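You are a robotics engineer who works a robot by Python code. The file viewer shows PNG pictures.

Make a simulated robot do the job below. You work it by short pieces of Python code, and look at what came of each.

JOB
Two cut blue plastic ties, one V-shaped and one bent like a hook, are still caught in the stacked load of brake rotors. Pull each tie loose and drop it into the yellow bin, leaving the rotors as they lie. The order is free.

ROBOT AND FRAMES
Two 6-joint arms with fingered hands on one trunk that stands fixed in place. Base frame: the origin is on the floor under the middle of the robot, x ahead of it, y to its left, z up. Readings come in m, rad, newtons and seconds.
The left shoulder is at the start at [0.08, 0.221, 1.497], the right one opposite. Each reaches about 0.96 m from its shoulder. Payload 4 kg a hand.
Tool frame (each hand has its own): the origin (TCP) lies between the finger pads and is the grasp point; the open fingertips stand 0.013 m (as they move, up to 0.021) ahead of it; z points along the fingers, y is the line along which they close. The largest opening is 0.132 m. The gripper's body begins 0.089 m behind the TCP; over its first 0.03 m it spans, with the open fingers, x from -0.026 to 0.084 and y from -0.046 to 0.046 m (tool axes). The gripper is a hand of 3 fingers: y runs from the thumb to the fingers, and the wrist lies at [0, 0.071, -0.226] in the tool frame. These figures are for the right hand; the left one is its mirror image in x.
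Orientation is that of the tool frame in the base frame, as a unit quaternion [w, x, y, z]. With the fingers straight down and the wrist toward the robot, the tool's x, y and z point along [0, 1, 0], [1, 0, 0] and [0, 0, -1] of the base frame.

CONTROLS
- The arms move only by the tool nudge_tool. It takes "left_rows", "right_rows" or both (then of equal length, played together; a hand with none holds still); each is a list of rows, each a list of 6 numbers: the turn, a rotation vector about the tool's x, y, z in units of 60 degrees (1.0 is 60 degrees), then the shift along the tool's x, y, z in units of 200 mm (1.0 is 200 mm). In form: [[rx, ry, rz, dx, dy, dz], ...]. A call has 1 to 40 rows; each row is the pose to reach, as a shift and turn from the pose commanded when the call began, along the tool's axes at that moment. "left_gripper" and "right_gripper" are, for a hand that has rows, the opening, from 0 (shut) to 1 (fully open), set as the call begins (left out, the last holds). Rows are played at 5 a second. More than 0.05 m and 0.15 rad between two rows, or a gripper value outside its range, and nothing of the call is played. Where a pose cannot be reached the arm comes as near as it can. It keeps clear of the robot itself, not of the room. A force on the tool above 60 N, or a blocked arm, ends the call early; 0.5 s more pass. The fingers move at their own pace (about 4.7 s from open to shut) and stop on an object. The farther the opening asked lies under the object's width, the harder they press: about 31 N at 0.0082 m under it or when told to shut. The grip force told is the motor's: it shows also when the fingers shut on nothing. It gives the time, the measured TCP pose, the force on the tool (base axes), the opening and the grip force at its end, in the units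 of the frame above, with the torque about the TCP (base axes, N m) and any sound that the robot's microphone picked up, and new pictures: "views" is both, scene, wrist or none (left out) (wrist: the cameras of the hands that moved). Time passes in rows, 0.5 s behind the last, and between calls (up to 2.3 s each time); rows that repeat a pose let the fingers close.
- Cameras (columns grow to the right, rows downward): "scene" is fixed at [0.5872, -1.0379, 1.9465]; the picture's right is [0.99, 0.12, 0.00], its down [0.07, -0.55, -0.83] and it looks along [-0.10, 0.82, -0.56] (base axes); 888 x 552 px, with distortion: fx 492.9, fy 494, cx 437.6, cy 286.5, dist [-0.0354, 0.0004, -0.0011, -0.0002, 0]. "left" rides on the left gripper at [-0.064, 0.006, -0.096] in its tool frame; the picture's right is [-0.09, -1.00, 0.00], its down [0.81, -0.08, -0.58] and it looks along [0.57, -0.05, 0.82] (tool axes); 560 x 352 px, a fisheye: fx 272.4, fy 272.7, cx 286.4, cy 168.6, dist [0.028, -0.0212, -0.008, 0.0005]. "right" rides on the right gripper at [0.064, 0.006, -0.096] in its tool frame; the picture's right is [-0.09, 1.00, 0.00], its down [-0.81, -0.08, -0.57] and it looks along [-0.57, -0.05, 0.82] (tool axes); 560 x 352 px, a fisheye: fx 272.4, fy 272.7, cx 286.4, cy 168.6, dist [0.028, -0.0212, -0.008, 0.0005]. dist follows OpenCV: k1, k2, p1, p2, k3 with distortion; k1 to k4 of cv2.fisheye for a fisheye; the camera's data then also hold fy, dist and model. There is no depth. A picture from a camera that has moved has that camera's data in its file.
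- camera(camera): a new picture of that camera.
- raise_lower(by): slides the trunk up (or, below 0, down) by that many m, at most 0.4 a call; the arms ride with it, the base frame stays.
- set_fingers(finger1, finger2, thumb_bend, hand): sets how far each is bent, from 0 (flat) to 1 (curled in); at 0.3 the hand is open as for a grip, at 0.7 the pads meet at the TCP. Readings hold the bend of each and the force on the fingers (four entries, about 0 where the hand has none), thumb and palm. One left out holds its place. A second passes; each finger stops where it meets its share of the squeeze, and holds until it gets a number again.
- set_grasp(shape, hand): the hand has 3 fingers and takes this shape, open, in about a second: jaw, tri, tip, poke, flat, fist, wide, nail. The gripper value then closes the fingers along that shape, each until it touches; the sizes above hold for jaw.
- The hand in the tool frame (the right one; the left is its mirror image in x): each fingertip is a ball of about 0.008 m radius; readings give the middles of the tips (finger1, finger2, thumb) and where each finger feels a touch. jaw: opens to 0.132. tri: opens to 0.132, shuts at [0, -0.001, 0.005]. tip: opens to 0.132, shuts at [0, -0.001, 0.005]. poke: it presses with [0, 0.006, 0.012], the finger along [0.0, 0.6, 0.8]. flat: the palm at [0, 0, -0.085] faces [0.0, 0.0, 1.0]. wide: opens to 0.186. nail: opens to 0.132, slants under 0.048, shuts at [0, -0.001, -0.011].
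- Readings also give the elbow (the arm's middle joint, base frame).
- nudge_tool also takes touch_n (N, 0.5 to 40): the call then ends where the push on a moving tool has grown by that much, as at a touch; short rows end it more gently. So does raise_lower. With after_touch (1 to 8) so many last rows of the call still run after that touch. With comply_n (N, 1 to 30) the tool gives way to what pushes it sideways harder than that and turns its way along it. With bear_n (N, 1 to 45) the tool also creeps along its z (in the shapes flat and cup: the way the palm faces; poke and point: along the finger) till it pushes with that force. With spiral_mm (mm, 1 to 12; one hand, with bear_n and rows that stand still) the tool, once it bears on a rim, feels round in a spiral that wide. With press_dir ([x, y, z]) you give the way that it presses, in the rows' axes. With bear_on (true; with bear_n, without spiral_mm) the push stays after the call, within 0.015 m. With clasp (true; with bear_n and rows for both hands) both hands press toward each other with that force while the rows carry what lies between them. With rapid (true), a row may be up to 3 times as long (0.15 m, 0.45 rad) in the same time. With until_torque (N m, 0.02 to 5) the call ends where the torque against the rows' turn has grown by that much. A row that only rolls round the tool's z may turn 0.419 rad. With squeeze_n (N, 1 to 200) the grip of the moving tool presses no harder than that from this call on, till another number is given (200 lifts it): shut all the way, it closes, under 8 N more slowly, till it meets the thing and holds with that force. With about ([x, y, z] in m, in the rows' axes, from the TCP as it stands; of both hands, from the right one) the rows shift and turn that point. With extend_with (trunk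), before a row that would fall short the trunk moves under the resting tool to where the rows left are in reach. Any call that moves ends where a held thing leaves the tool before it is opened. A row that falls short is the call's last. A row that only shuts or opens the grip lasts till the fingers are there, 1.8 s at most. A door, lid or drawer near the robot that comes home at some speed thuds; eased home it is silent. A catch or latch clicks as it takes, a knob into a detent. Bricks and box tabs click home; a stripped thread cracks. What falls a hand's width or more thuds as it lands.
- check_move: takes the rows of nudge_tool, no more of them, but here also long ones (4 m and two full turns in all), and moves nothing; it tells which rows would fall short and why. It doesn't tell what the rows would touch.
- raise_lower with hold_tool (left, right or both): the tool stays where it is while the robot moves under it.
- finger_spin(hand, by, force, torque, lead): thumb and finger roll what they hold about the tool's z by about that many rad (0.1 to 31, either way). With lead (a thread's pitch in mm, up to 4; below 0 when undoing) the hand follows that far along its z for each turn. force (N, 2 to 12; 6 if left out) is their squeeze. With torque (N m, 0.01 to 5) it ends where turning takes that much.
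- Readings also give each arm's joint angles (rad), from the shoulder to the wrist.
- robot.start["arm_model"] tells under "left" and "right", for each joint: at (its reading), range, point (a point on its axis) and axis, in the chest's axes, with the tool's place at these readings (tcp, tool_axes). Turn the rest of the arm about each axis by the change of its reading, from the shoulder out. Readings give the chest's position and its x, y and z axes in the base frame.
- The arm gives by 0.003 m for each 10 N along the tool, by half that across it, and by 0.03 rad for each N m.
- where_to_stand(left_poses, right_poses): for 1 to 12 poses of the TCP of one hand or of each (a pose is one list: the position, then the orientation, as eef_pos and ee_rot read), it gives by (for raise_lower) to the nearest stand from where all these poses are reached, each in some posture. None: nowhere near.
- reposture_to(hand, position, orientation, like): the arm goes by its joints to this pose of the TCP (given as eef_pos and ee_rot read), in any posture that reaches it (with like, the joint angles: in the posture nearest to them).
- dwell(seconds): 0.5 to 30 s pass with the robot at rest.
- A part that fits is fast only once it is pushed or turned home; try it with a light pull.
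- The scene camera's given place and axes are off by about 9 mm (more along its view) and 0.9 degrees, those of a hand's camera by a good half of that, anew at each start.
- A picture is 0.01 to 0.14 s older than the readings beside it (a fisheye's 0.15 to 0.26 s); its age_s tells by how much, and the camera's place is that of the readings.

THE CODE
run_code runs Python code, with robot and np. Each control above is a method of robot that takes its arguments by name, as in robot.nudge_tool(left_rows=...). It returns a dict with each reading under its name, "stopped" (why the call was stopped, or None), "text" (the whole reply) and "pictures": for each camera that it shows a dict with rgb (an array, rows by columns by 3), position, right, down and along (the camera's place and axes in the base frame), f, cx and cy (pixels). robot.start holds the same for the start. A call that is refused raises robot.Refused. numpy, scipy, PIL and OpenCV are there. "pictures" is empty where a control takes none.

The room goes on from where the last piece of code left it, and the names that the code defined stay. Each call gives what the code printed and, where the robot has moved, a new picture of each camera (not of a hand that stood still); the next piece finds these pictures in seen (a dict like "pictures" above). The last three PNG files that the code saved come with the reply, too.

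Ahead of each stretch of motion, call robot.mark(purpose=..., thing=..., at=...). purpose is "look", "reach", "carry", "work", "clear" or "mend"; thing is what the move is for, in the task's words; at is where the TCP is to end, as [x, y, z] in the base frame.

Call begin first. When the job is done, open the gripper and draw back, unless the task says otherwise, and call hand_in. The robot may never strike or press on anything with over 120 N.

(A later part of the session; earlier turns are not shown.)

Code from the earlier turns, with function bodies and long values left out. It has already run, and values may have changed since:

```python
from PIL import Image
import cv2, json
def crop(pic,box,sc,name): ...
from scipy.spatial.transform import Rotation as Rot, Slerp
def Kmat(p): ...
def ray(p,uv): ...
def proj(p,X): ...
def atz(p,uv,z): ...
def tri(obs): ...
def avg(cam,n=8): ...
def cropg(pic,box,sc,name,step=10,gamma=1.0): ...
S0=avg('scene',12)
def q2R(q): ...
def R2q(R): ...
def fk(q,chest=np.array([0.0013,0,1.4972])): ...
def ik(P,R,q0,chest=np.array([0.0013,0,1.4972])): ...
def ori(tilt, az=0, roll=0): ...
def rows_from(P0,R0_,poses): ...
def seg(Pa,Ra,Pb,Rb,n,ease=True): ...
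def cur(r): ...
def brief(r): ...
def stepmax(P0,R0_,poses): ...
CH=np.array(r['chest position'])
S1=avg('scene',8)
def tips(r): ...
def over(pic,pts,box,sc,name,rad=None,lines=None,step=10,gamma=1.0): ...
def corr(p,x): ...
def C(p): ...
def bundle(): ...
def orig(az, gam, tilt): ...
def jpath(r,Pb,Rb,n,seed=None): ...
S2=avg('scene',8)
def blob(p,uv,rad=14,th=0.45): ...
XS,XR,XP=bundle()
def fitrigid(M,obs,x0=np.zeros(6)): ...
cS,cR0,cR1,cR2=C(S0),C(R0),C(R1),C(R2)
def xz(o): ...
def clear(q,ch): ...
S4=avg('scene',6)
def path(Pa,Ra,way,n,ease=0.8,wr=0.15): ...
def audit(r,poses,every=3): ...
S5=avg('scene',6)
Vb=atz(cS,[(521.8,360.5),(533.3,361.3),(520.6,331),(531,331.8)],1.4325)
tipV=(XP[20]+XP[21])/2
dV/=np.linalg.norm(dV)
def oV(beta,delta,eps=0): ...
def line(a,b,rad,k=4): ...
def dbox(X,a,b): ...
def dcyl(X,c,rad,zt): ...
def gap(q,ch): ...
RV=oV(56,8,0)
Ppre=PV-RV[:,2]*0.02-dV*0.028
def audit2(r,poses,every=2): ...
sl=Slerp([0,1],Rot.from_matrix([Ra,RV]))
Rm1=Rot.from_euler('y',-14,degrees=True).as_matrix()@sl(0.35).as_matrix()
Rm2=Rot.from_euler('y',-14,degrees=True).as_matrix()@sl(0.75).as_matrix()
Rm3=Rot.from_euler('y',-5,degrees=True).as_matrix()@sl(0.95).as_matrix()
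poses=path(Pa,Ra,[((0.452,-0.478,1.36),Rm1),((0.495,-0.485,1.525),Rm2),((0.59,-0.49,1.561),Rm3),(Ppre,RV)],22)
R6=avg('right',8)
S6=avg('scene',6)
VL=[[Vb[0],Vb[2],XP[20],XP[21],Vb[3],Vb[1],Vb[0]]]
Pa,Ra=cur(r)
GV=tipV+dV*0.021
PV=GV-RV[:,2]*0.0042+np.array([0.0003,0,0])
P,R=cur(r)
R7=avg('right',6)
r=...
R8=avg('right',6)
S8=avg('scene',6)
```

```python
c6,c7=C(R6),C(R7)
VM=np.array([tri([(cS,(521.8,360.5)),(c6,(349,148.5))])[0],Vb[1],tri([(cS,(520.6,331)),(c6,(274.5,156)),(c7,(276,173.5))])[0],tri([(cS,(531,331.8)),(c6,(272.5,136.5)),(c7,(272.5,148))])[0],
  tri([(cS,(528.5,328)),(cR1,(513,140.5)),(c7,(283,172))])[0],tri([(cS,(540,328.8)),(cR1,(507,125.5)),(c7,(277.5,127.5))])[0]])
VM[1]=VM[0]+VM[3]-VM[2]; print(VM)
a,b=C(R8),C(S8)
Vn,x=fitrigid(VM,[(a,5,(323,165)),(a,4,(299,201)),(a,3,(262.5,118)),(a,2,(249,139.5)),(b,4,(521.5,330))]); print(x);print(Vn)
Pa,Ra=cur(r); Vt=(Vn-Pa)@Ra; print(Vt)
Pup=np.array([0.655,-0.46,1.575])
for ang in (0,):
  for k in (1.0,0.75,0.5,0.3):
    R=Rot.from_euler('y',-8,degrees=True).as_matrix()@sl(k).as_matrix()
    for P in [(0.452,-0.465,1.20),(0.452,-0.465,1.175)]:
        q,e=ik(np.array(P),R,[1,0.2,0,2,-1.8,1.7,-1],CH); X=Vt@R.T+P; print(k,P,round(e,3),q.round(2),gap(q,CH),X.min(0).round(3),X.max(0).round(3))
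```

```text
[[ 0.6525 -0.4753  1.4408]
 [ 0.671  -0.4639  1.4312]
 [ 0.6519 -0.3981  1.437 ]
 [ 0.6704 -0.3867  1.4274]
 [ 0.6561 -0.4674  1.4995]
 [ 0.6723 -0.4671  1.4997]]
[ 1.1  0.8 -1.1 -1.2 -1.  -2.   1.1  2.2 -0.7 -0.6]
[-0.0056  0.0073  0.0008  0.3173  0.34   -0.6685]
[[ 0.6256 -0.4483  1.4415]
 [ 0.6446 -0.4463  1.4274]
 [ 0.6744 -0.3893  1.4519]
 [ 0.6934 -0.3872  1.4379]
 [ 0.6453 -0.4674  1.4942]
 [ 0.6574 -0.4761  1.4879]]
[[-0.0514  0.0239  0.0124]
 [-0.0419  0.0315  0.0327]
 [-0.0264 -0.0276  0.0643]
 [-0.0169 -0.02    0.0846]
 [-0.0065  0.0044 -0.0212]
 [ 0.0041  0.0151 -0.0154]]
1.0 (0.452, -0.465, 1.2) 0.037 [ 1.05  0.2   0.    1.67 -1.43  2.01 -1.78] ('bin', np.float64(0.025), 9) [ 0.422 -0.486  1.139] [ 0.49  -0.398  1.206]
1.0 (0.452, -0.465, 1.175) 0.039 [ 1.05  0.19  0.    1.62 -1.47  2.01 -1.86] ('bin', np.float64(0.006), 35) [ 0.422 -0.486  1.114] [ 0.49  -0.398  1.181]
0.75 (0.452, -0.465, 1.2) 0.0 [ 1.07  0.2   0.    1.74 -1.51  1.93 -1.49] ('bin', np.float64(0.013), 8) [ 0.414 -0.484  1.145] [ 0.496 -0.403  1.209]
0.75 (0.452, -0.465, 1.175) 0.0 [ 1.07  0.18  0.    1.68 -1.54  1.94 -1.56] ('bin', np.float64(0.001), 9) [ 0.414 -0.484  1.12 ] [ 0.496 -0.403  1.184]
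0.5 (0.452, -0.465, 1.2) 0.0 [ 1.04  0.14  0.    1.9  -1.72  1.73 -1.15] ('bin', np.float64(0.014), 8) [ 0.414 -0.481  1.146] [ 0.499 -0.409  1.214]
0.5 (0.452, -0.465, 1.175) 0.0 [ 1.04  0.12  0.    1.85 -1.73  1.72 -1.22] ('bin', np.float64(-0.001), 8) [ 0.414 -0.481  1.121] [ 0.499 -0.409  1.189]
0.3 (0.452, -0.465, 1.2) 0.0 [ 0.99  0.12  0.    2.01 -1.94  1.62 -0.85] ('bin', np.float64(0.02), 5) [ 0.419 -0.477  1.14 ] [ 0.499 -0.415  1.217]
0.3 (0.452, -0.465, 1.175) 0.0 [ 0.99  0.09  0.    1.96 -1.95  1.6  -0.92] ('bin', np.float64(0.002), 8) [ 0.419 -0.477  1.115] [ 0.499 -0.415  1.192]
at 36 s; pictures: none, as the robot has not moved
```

```python
Pup=np.array([0.64,-0.465,1.585]); Rup=Rot.from_euler('y',-4,degrees=True).as_matrix()@sl(0.95).as_matrix()
poses=path(Pa,Ra,[((0.658,-0.459,1.53),sl(0.99).as_matrix()),(Pup,Rup)],8); audit2(r,poses,1)
robot.mark(purpose='work',thing='V-shaped tie',at=Pup.tolist())
r=robot.nudge_tool(right_rows=rows_from(Pa,Ra,poses)); brief(r)
R9=avg('right',4); S9=avg('scene',6)
P,R=cur(r); X=Vt@R.T+P; L=[[X[0],X[2],X[4],X[5],X[3],X[1],X[0]]]
over(C(R9),[],(180,30,420,230),5,'a.png',None,L)
over(C(S9),[],(460,220,600,390),6,'b.png',None,L)
```

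```text
(np.float64(0.017467937262591753), 0.017368498392520117)
0 [ 0.662 -0.455  1.492] 0.0 [ 0.73  0.98  0.    1.3  -1.43  1.85 -1.28] ('rot', np.float64(0.016), 12)
1 [ 0.661 -0.456  1.504] 0.0 [ 0.73  1.    0.    1.29 -1.43  1.85 -1.26] ('rim', np.float64(0.026), 8)
2 [ 0.659 -0.458  1.52 ] 0.0 [ 0.73  1.03  0.    1.29 -1.42  1.85 -1.23] ('rim', np.float64(0.032), 8)
3 [ 0.657 -0.46   1.537] 0.0 [ 0.74  1.05  0.    1.3  -1.41  1.84 -1.2 ] ('post', np.float64(0.042), 0)
4 [ 0.652 -0.462  1.554] 0.0 [ 0.75  1.07  0.    1.32 -1.4   1.82 -1.17] ('post', np.float64(0.051), 0)
5 [ 0.647 -0.463  1.568] 0.0 [ 0.76  1.08  0.    1.34 -1.39  1.81 -1.14] ('post', np.float64(0.061), 0)
6 [ 0.643 -0.464  1.579] 0.0 [ 0.77  1.09  0.    1.36 -1.38  1.8  -1.11] ('rim', np.float64(0.069), 4)
7 [ 0.64  -0.465  1.585] 0.0 [ 0.77  1.09  0.    1.37 -1.38  1.79 -1.1 ] ('rim', np.float64(0.073), 4)
{'stopped': None, 't': 38.3, 'right_eef_pos': [0.6398, -0.4652, 1.5856], 'right_ee_rot': [-0.33, 0.894, -0.119, 0.279], 'right_ft_force': [0.4, -0.2, 0.0], 'right_wrist_torque': [0.02, 0.04, -0.01], 'right_finger_gap': 0.0001, 'right_grip_force': 8.2, 'right_shape': 'jaw', 'right_bend': [0.72, 0.71, 0.72], 'right_finger forces': [0.0, 3.0, 0.1, 0.0, 5.3, 0.1], 'right_fingertips': [[0.0109, 0.0025, 0.0058], [-0.0123, 0.005, 0.0045], [0.0, -0.0051, 0.0028]], 'right_touch': [None, [-0.0074, 0.0008, 0.0037], [0.0, -0.0005, 0.0028]], 'right_joint angles': [0.771, 1.093, 0.0, 1.381, -1.375, 1.796, -1.091], 'right_elbow': [0.3316, -0.4647, 1.4358], 'chest position': [0.0023, -0.0009, 1.576]}
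at 38 s; pictures: scene, right, a.png, b.png
```

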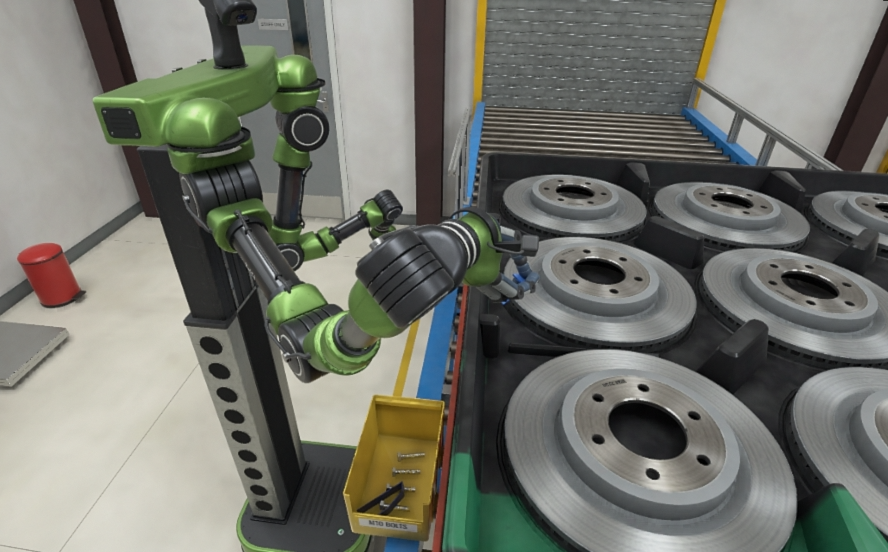

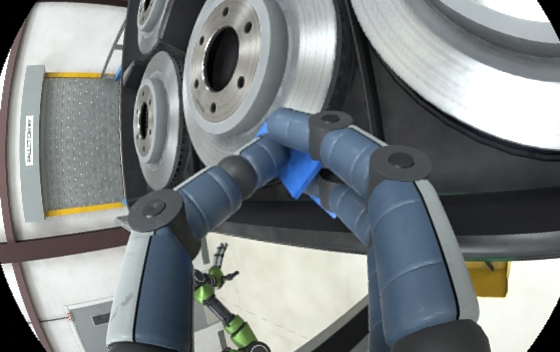

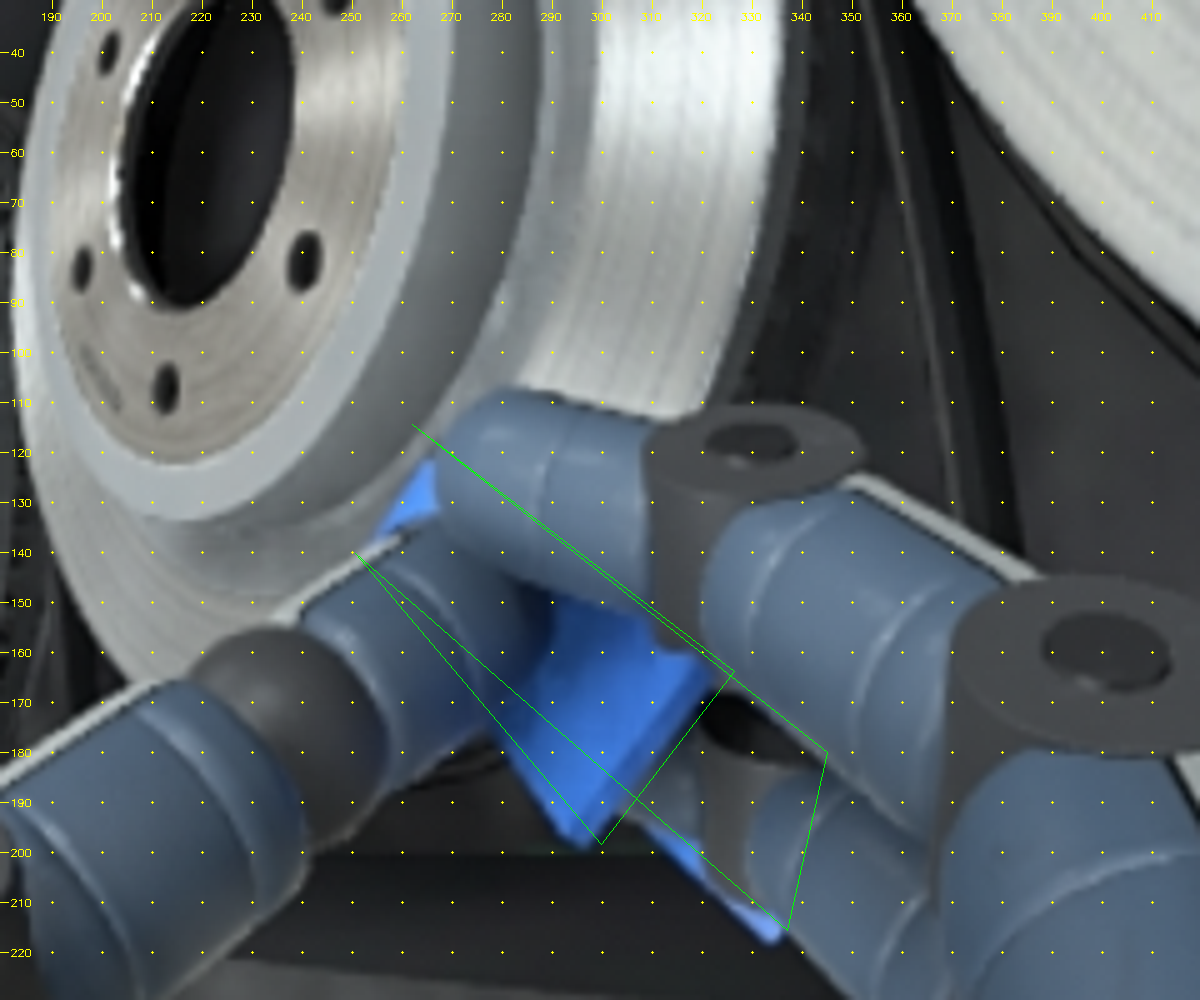

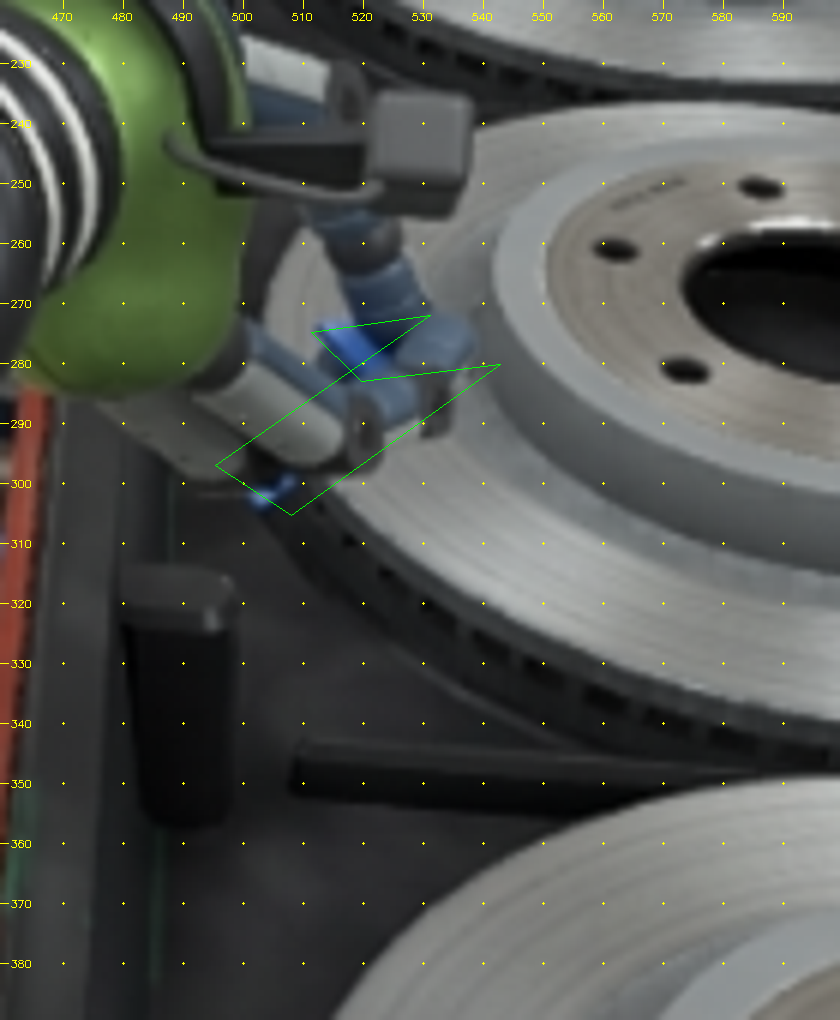

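```python
Pa,Ra=cur(r); Pbin=np.array([0.449,-0.457,1.183]); Ry=lambda d:Rot.from_euler('y',-d,degrees=True).as_matrix()
Rbin=sl(0.35).as_matrix()
poses=path(Pa,Ra,[((0.52,-0.463,1.588),Ry(10)@sl(0.8).as_matrix()),((0.455,-0.46,1.52),Ry(11)@sl(0.68).as_matrix()),((0.447,-0.458,1.38),Ry(7)@sl(0.53).as_matrix()),(Pbin,Rbin)],22)
m=audit2(r,poses)
print('tie gap',min(min(dbox(Vt@R.T+P,(.555,-.85,1.2),(.62,.35,1.487)).min(),dbox(Vt@R.T+P,(.518,-.85,1.0),(.62,.35,1.235)).min()) for P,R in poses)); print(Vt@Rbin.T+Pbin)
rows=rows_from(Pa,Ra,poses); c=robot.check_move(right_rows=rows); print(c['text'])
if c['text'].startswith('every row') and m>0.01:
    robot.mark(purpose='carry',thing='V-shaped tie',at=Pbin.tolist())
    r=robot.nudge_tool(right_rows=rows); brief(r)
```

```text
(np.float64(0.03643999296119721), 0.07263274104128731)
1 [ 0.616 -0.465  1.587] 0.0 [ 0.8   1.05  0.    1.47 -1.36  1.78 -1.03] ('rim', np.float64(0.066), 0)
3 [ 0.575 -0.464  1.588] 0.0 [ 0.86  0.99  0.    1.64 -1.34  1.75 -0.9 ] ('rim', np.float64(0.064), 0)
5 [ 0.527 -0.463  1.588] 0.0 [ 0.93  0.92  0.    1.82 -1.32  1.72 -0.76] ('rim', np.float64(0.074), 0)
7 [ 0.474 -0.461  1.557] 0.0 [ 1.03  0.8   0.    2.   -1.31  1.71 -0.63] ('rim', np.float64(0.083), 12)
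9 [ 0.452 -0.459  1.495] 0.0 [ 1.06  0.65  0.    2.1  -1.38  1.74 -0.59] ('rim', np.float64(0.082), 24)
11 [ 0.448 -0.458  1.425] 0.0 [ 1.05  0.5   0.    2.14 -1.51  1.78 -0.62] ('rim', np.float64(0.079), 24)
13 [ 0.447 -0.458  1.356] 0.0 [ 1.03  0.37  0.    2.13 -1.65  1.79 -0.67] ('rim', np.float64(0.077), 24)
15 [ 0.447 -0.457  1.294] 0.0 [ 1.    0.27  0.    2.1  -1.78  1.78 -0.74] ('rim', np.float64(0.074), 24)
17 [ 0.448 -0.457  1.242] 0.0 [ 0.98  0.2   0.    2.06 -1.89  1.75 -0.8 ] ('bin', np.float64(0.049), 4)
19 [ 0.448 -0.457  1.203] 0.0 [ 0.96  0.15  0.    2.01 -1.96  1.71 -0.83] ('bin', np.float64(0.021), 4)
21 [ 0.449 -0.457  1.183] 0.0 [ 0.95  0.14  0.    1.98 -2.    1.68 -0.85] ('bin', np.float64(0.012), 6)
tie gap 0.027660827279447242
[[ 0.412  -0.4142  1.1699]
 [ 0.4161 -0.419   1.147 ]
 [ 0.4832 -0.4052  1.1413]
 [ 0.4873 -0.4099  1.1184]
 [ 0.4356 -0.4589  1.2011]
 [ 0.4326 -0.47    1.1898]]
every row is in reach
right fingertips at the last pose, as now bent (base frame): [[0.455, -0.465, 1.176], [0.442, -0.445, 1.179], [0.455, -0.453, 1.182]]
{'stopped': None, 't': 43.7, 'right_eef_pos': [0.449, -0.4542, 1.183], 'right_ee_rot': [-0.224, 0.806, -0.546, 0.054], 'right_ft_force': [0.4, 0.2, 0.1], 'right_wrist_torque': [-0.01, 0.02, -0.02], 'right_finger_gap': 0.0001, 'right_grip_force': 7.8, 'right_shape': 'jaw', 'right_bend': [0.72, 0.72, 0.7], 'right_finger forces': [0.0, 3.5, 0.1, 0.0, 5.8, 0.1], 'right_fingertips': [[0.0109, 0.0025, 0.0058], [-0.0123, 0.005, 0.0045], [0.0, -0.0051, 0.0028]], 'right_touch': [None, [-0.0068, 0.0009, 0.0039], [-0.0003, -0.0014, 0.004]], 'right_joint angles': [0.944, 0.127, 0.0, 1.993, -2.005, 1.679, -0.843], 'right_elbow': [0.1311, -0.2912, 1.2069], 'chest position': [0.0012, -0.0011, 1.5775]}
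at 44 s; pictures: scene, right
```

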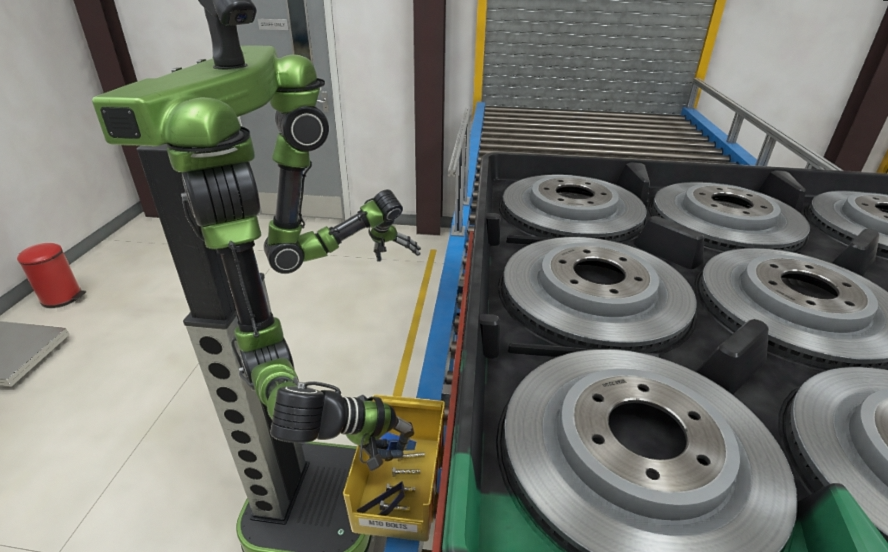

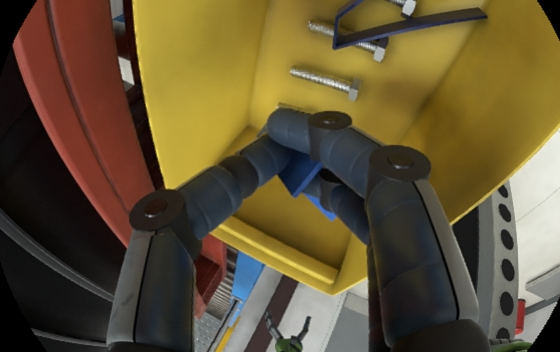

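```python
robot.mark(purpose='clear',thing='V-shaped tie',at=Pbin.tolist())
r=robot.nudge_tool(right_rows=[[0]*6],right_gripper=0.3); brief(r)
R10=avg('right',4); S10=avg('scene',6)
cropg(S10,(330,380,490,552),6,'a.png')
crop(R10,(0,0,560,352),2.2,'b.png')
```

```text
{'stopped': None, 't': 45.2, 'right_eef_pos': [0.4502, -0.4553, 1.1836], 'right_ee_rot': [-0.224, 0.806, -0.546, 0.054], 'right_ft_force': [-0.8, 0.3, -0.7], 'right_mean force': [-0.03, 0.21, 0.08], 'right_wrist_torque': [0.02, 0.02, 0.0], 'right_finger_gap': 0.0392, 'right_grip_force': 0.0, 'right_shape': 'jaw', 'right_bend': [0.58, 0.58, 0.58], 'right_finger forces': [0.0, 0.0, 0.0, 0.0, 0.0, 0.1], 'right_fingertips': [[0.0123, 0.0274, 0.0051], [-0.0126, 0.0271, 0.0049], [0.0006, -0.0291, 0.0032]], 'right_joint angles': [0.946, 0.131, 0.0, 1.988, -2.005, 1.679, -0.843], 'right_elbow': [0.1297, -0.2914, 1.213], 'chest position': [0.0012, -0.0011, 1.5775]}
at 45 s; pictures: scene, right, a.png, b.png
```

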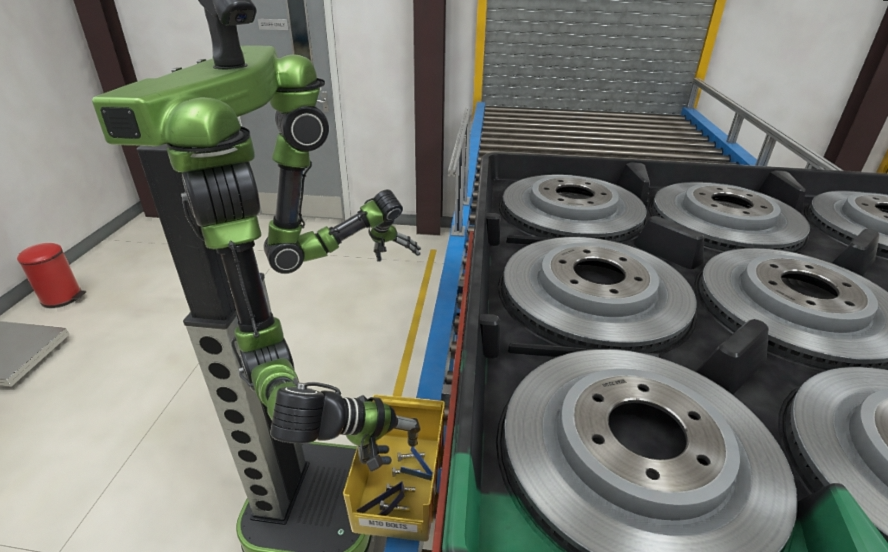

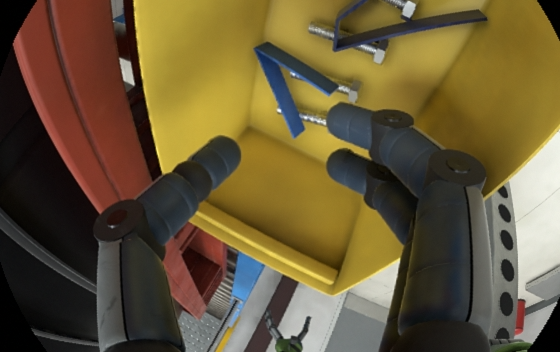

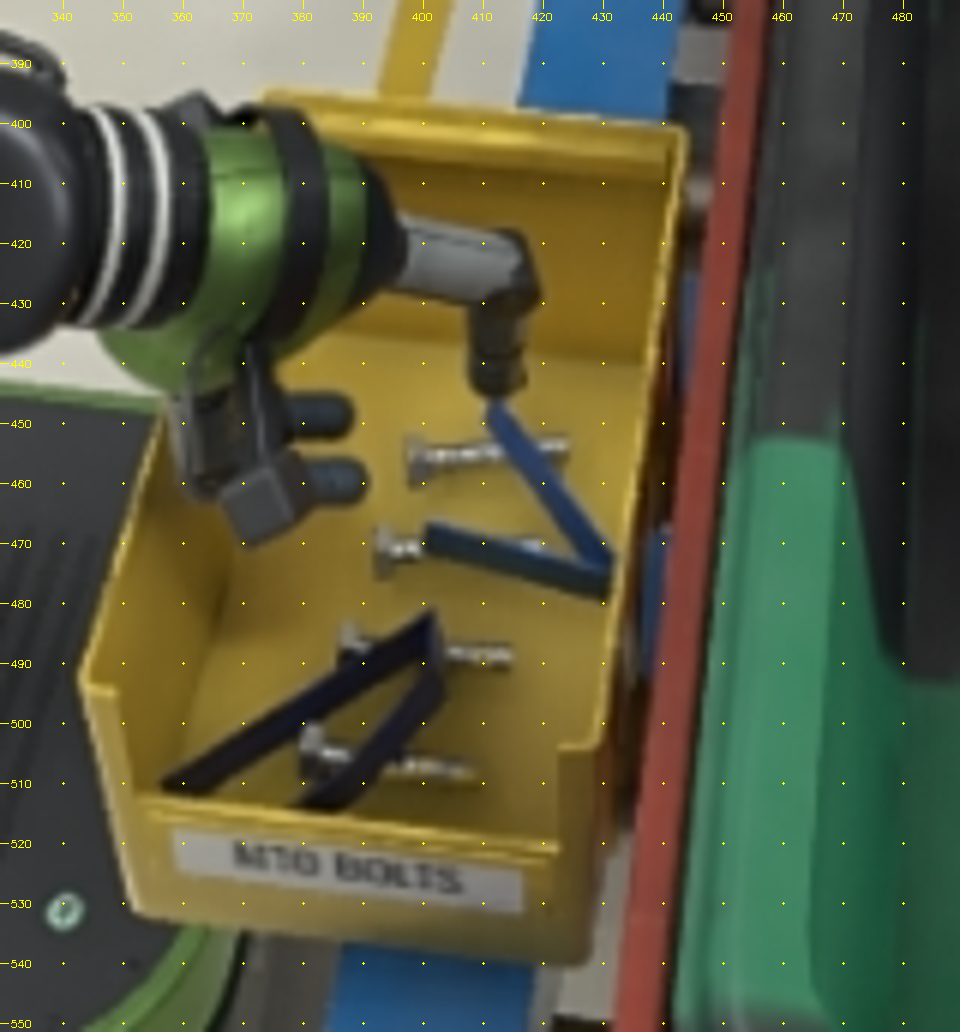

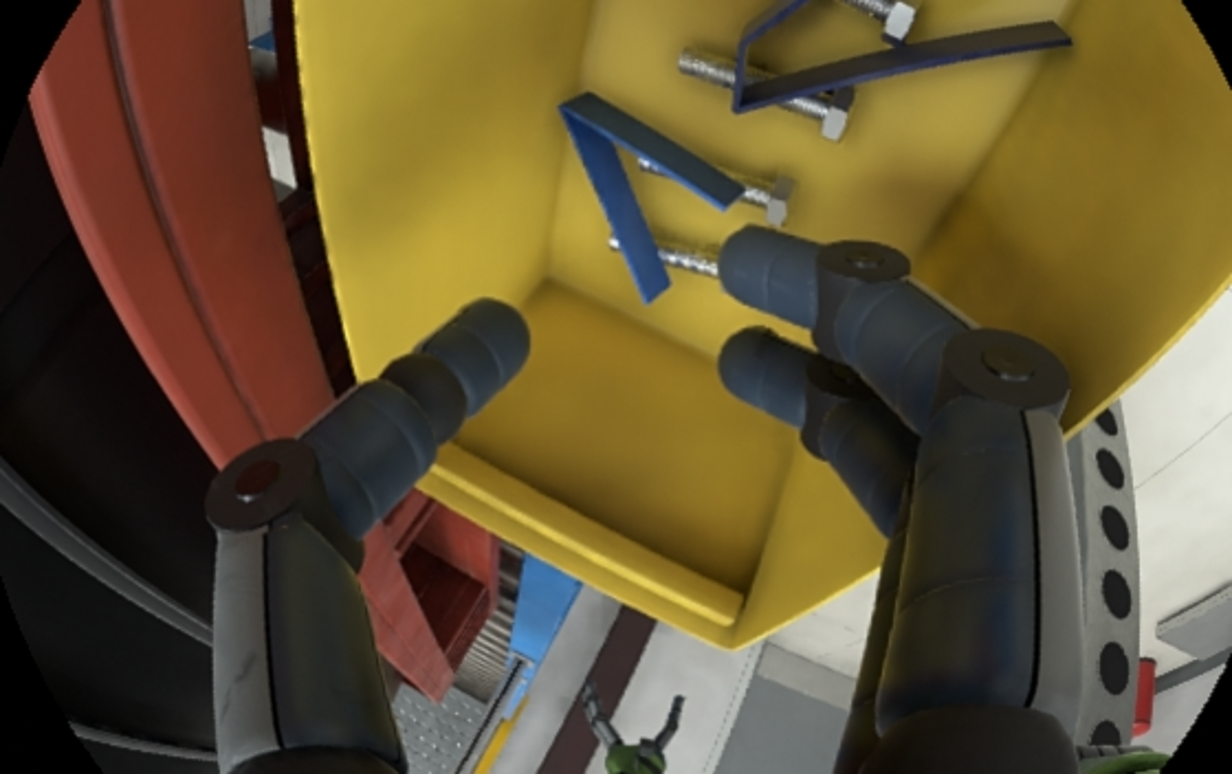

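```python
Pa,Ra=cur(r); Pend=np.array([0.40,-0.475,1.37]); Rend=Ry(8)@Ra
poses=path(Pa,Ra,[((0.443,-0.458,1.27),Ry(3)@Ra),(Pend,Rend)],12,ease=0.5); m=audit2(r,poses)
rows=rows_from(Pa,Ra,poses); c=robot.check_move(right_rows=rows); print(c['text'])
if c['text'].startswith('every row'):
    robot.mark(purpose='clear',thing='yellow bin',at=Pend.tolist())
    r=robot.nudge_tool(right_rows=rows,right_gripper=1.0); brief(r)
SE=avg('scene',8)
cropg(SE,(330,380,490,552),6,'a.png')
Image.fromarray(np.clip(np.abs(SE['rgb'].astype(int)-S0['rgb'].astype(int))*4,0,255).astype(np.uint8)).save('b.png')
```

```text
(np.float64(0.019902323131216423), 0.015763768871252245)
1 [ 0.45  -0.456  1.208] 0.0 [ 0.95  0.16  0.    2.02 -1.99  1.7  -0.79] ('bin', np.float64(0.025), 4)
3 [ 0.447 -0.457  1.243] 0.0 [ 0.96  0.2   0.    2.08 -1.96  1.73 -0.72] ('bin', np.float64(0.05), 1)
5 [ 0.441 -0.459  1.281] 0.0 [ 0.98  0.25  0.    2.13 -1.91  1.77 -0.63] ('rim', np.float64(0.076), 28)
7 [ 0.429 -0.464  1.318] 0.0 [ 1.03  0.3   0.    2.18 -1.84  1.8  -0.55] ('rim', np.float64(0.09), 28)
9 [ 0.413 -0.47   1.349] 0.0 [ 1.08  0.35  0.    2.21 -1.77  1.83 -0.49] ('rim', np.float64(0.107), 24)
11 [ 0.4   -0.475  1.37 ] 0.0 [ 1.13  0.38  0.    2.23 -1.71  1.84 -0.44] ('rim', np.float64(0.12), 24)
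every row is in reach
right fingertips at the last pose, as now bent (base frame): [[0.384, -0.493, 1.349], [0.375, -0.471, 1.351], [0.424, -0.465, 1.381]]
{'stopped': None, 't': 48.1, 'right_eef_pos': [0.398, -0.4757, 1.3686], 'right_ee_rot': [-0.264, 0.799, -0.529, 0.109], 'right_ft_force': [0.7, 0.2, 0.4], 'right_wrist_torque': [0.0, 0.02, 0.0], 'right_finger_gap': 0.1314, 'right_grip_force': 0.1, 'right_shape': 'jaw', 'right_bend': [0.3, 0.3, 0.3], 'right_finger forces': [0.1, 0.0, 0.1, 0.0, 0.1, 0.1], 'right_fingertips': [[0.0114, 0.0741, 0.0049], [-0.0121, 0.0738, 0.0047], [-0.0003, -0.0751, 0.0053]], 'right_joint angles': [1.136, 0.384, 0.0, 2.234, -1.7, 1.845, -0.44], 'right_elbow': [0.1529, -0.3815, 1.2434], 'chest position': [0.0014, -0.0019, 1.576]}
at 48 s; pictures: scene, right, a.png, b.png
```

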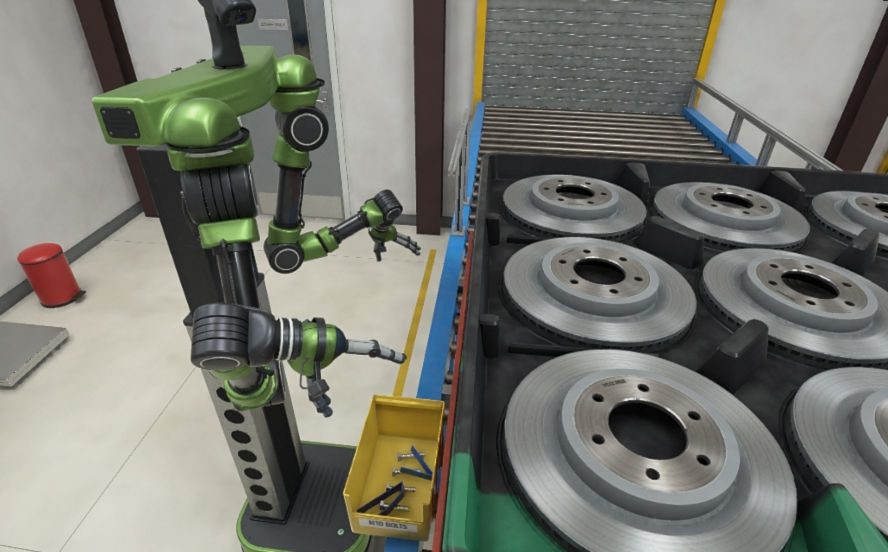

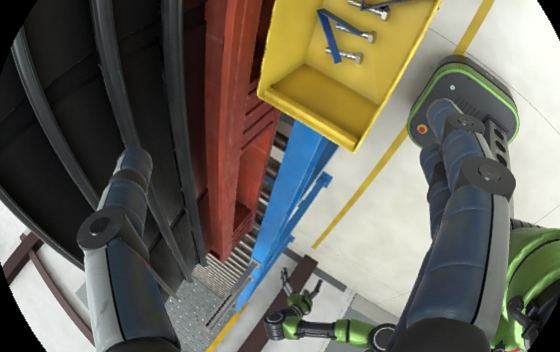

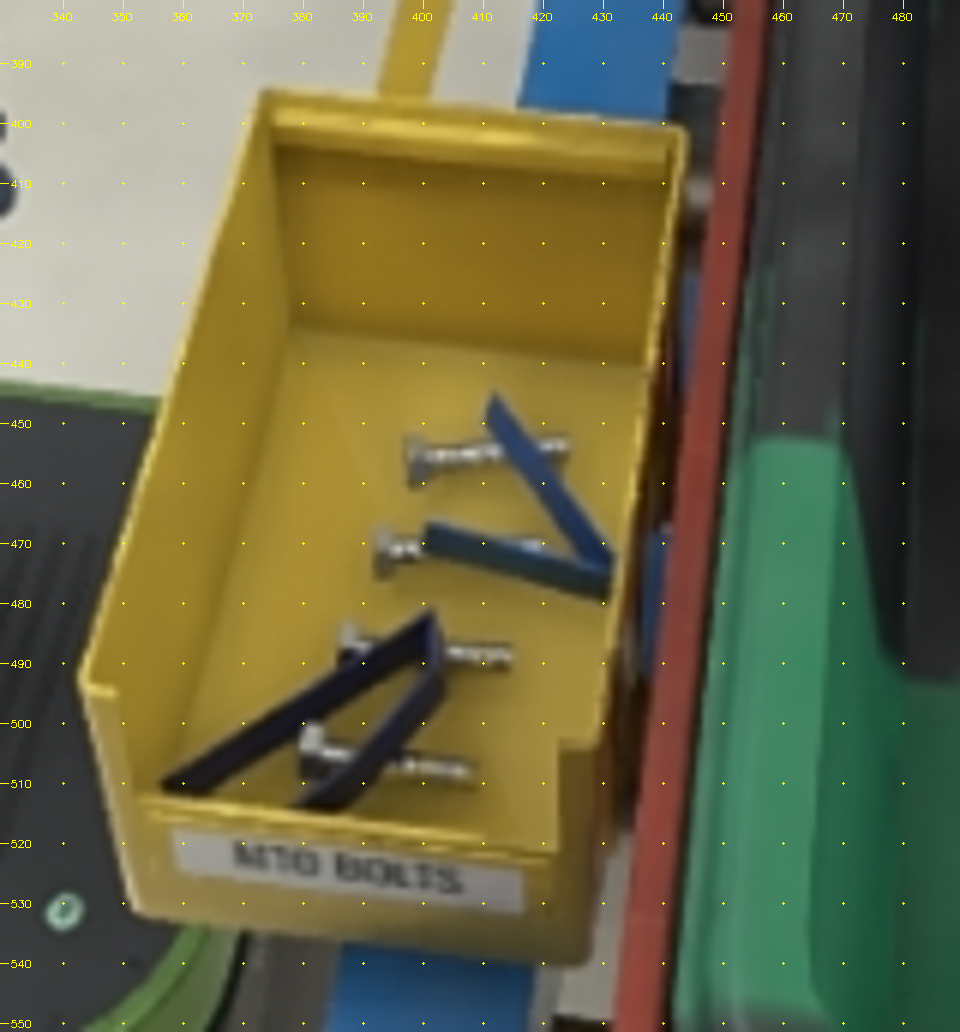

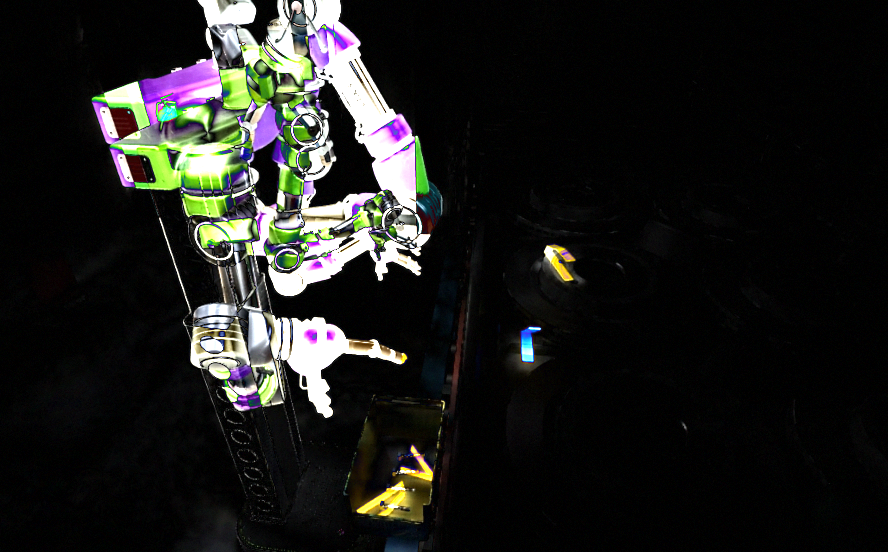

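```python
def edge(p):
    a=p['rgb'].astype(float); y=(a[...,0]+a[...,1])/2-a[...,2]
    w=np.clip(y[410:440,432:448]-20,0,None); w2=np.clip(y[528:545,390:415]-10,0,None)
    return round((w/w.max(1,keepdims=True)).sum(1).mean(),2)
for n,p in [('S0',S0),('S1',S1),('S2',S2),('S4',S4),('S5',S5),('S6',S6),('S9',S9),('S10',S10),('SE',SE)]:
    g=lambda q:cv2.cvtColor(q['rgb'],cv2.COLOR_RGB2GRAY).astype(np.float32)[517:536,356:420]
    cc,W=cv2.findTransformECC(g(S0),g(p),np.eye(2,3,dtype=np.float32),cv2.MOTION_TRANSLATION); print(n,W[:,2])
```

```text
S0 [0. 0.]
S1 [0.0282 0.0091]
S2 [ 0.003 -0.011]
S4 [0.0073 0.0035]
S5 [0.2264 0.7417]
S6 [0.242 0.505]
S9 [0.1239 0.378 ]
S10 [0.1024 0.6215]
SE [-0.0517 -0.0345]
at 48 s; pictures: none, as the robot has not moved
```

Request:
hand_in()

```text
Handed in.
```

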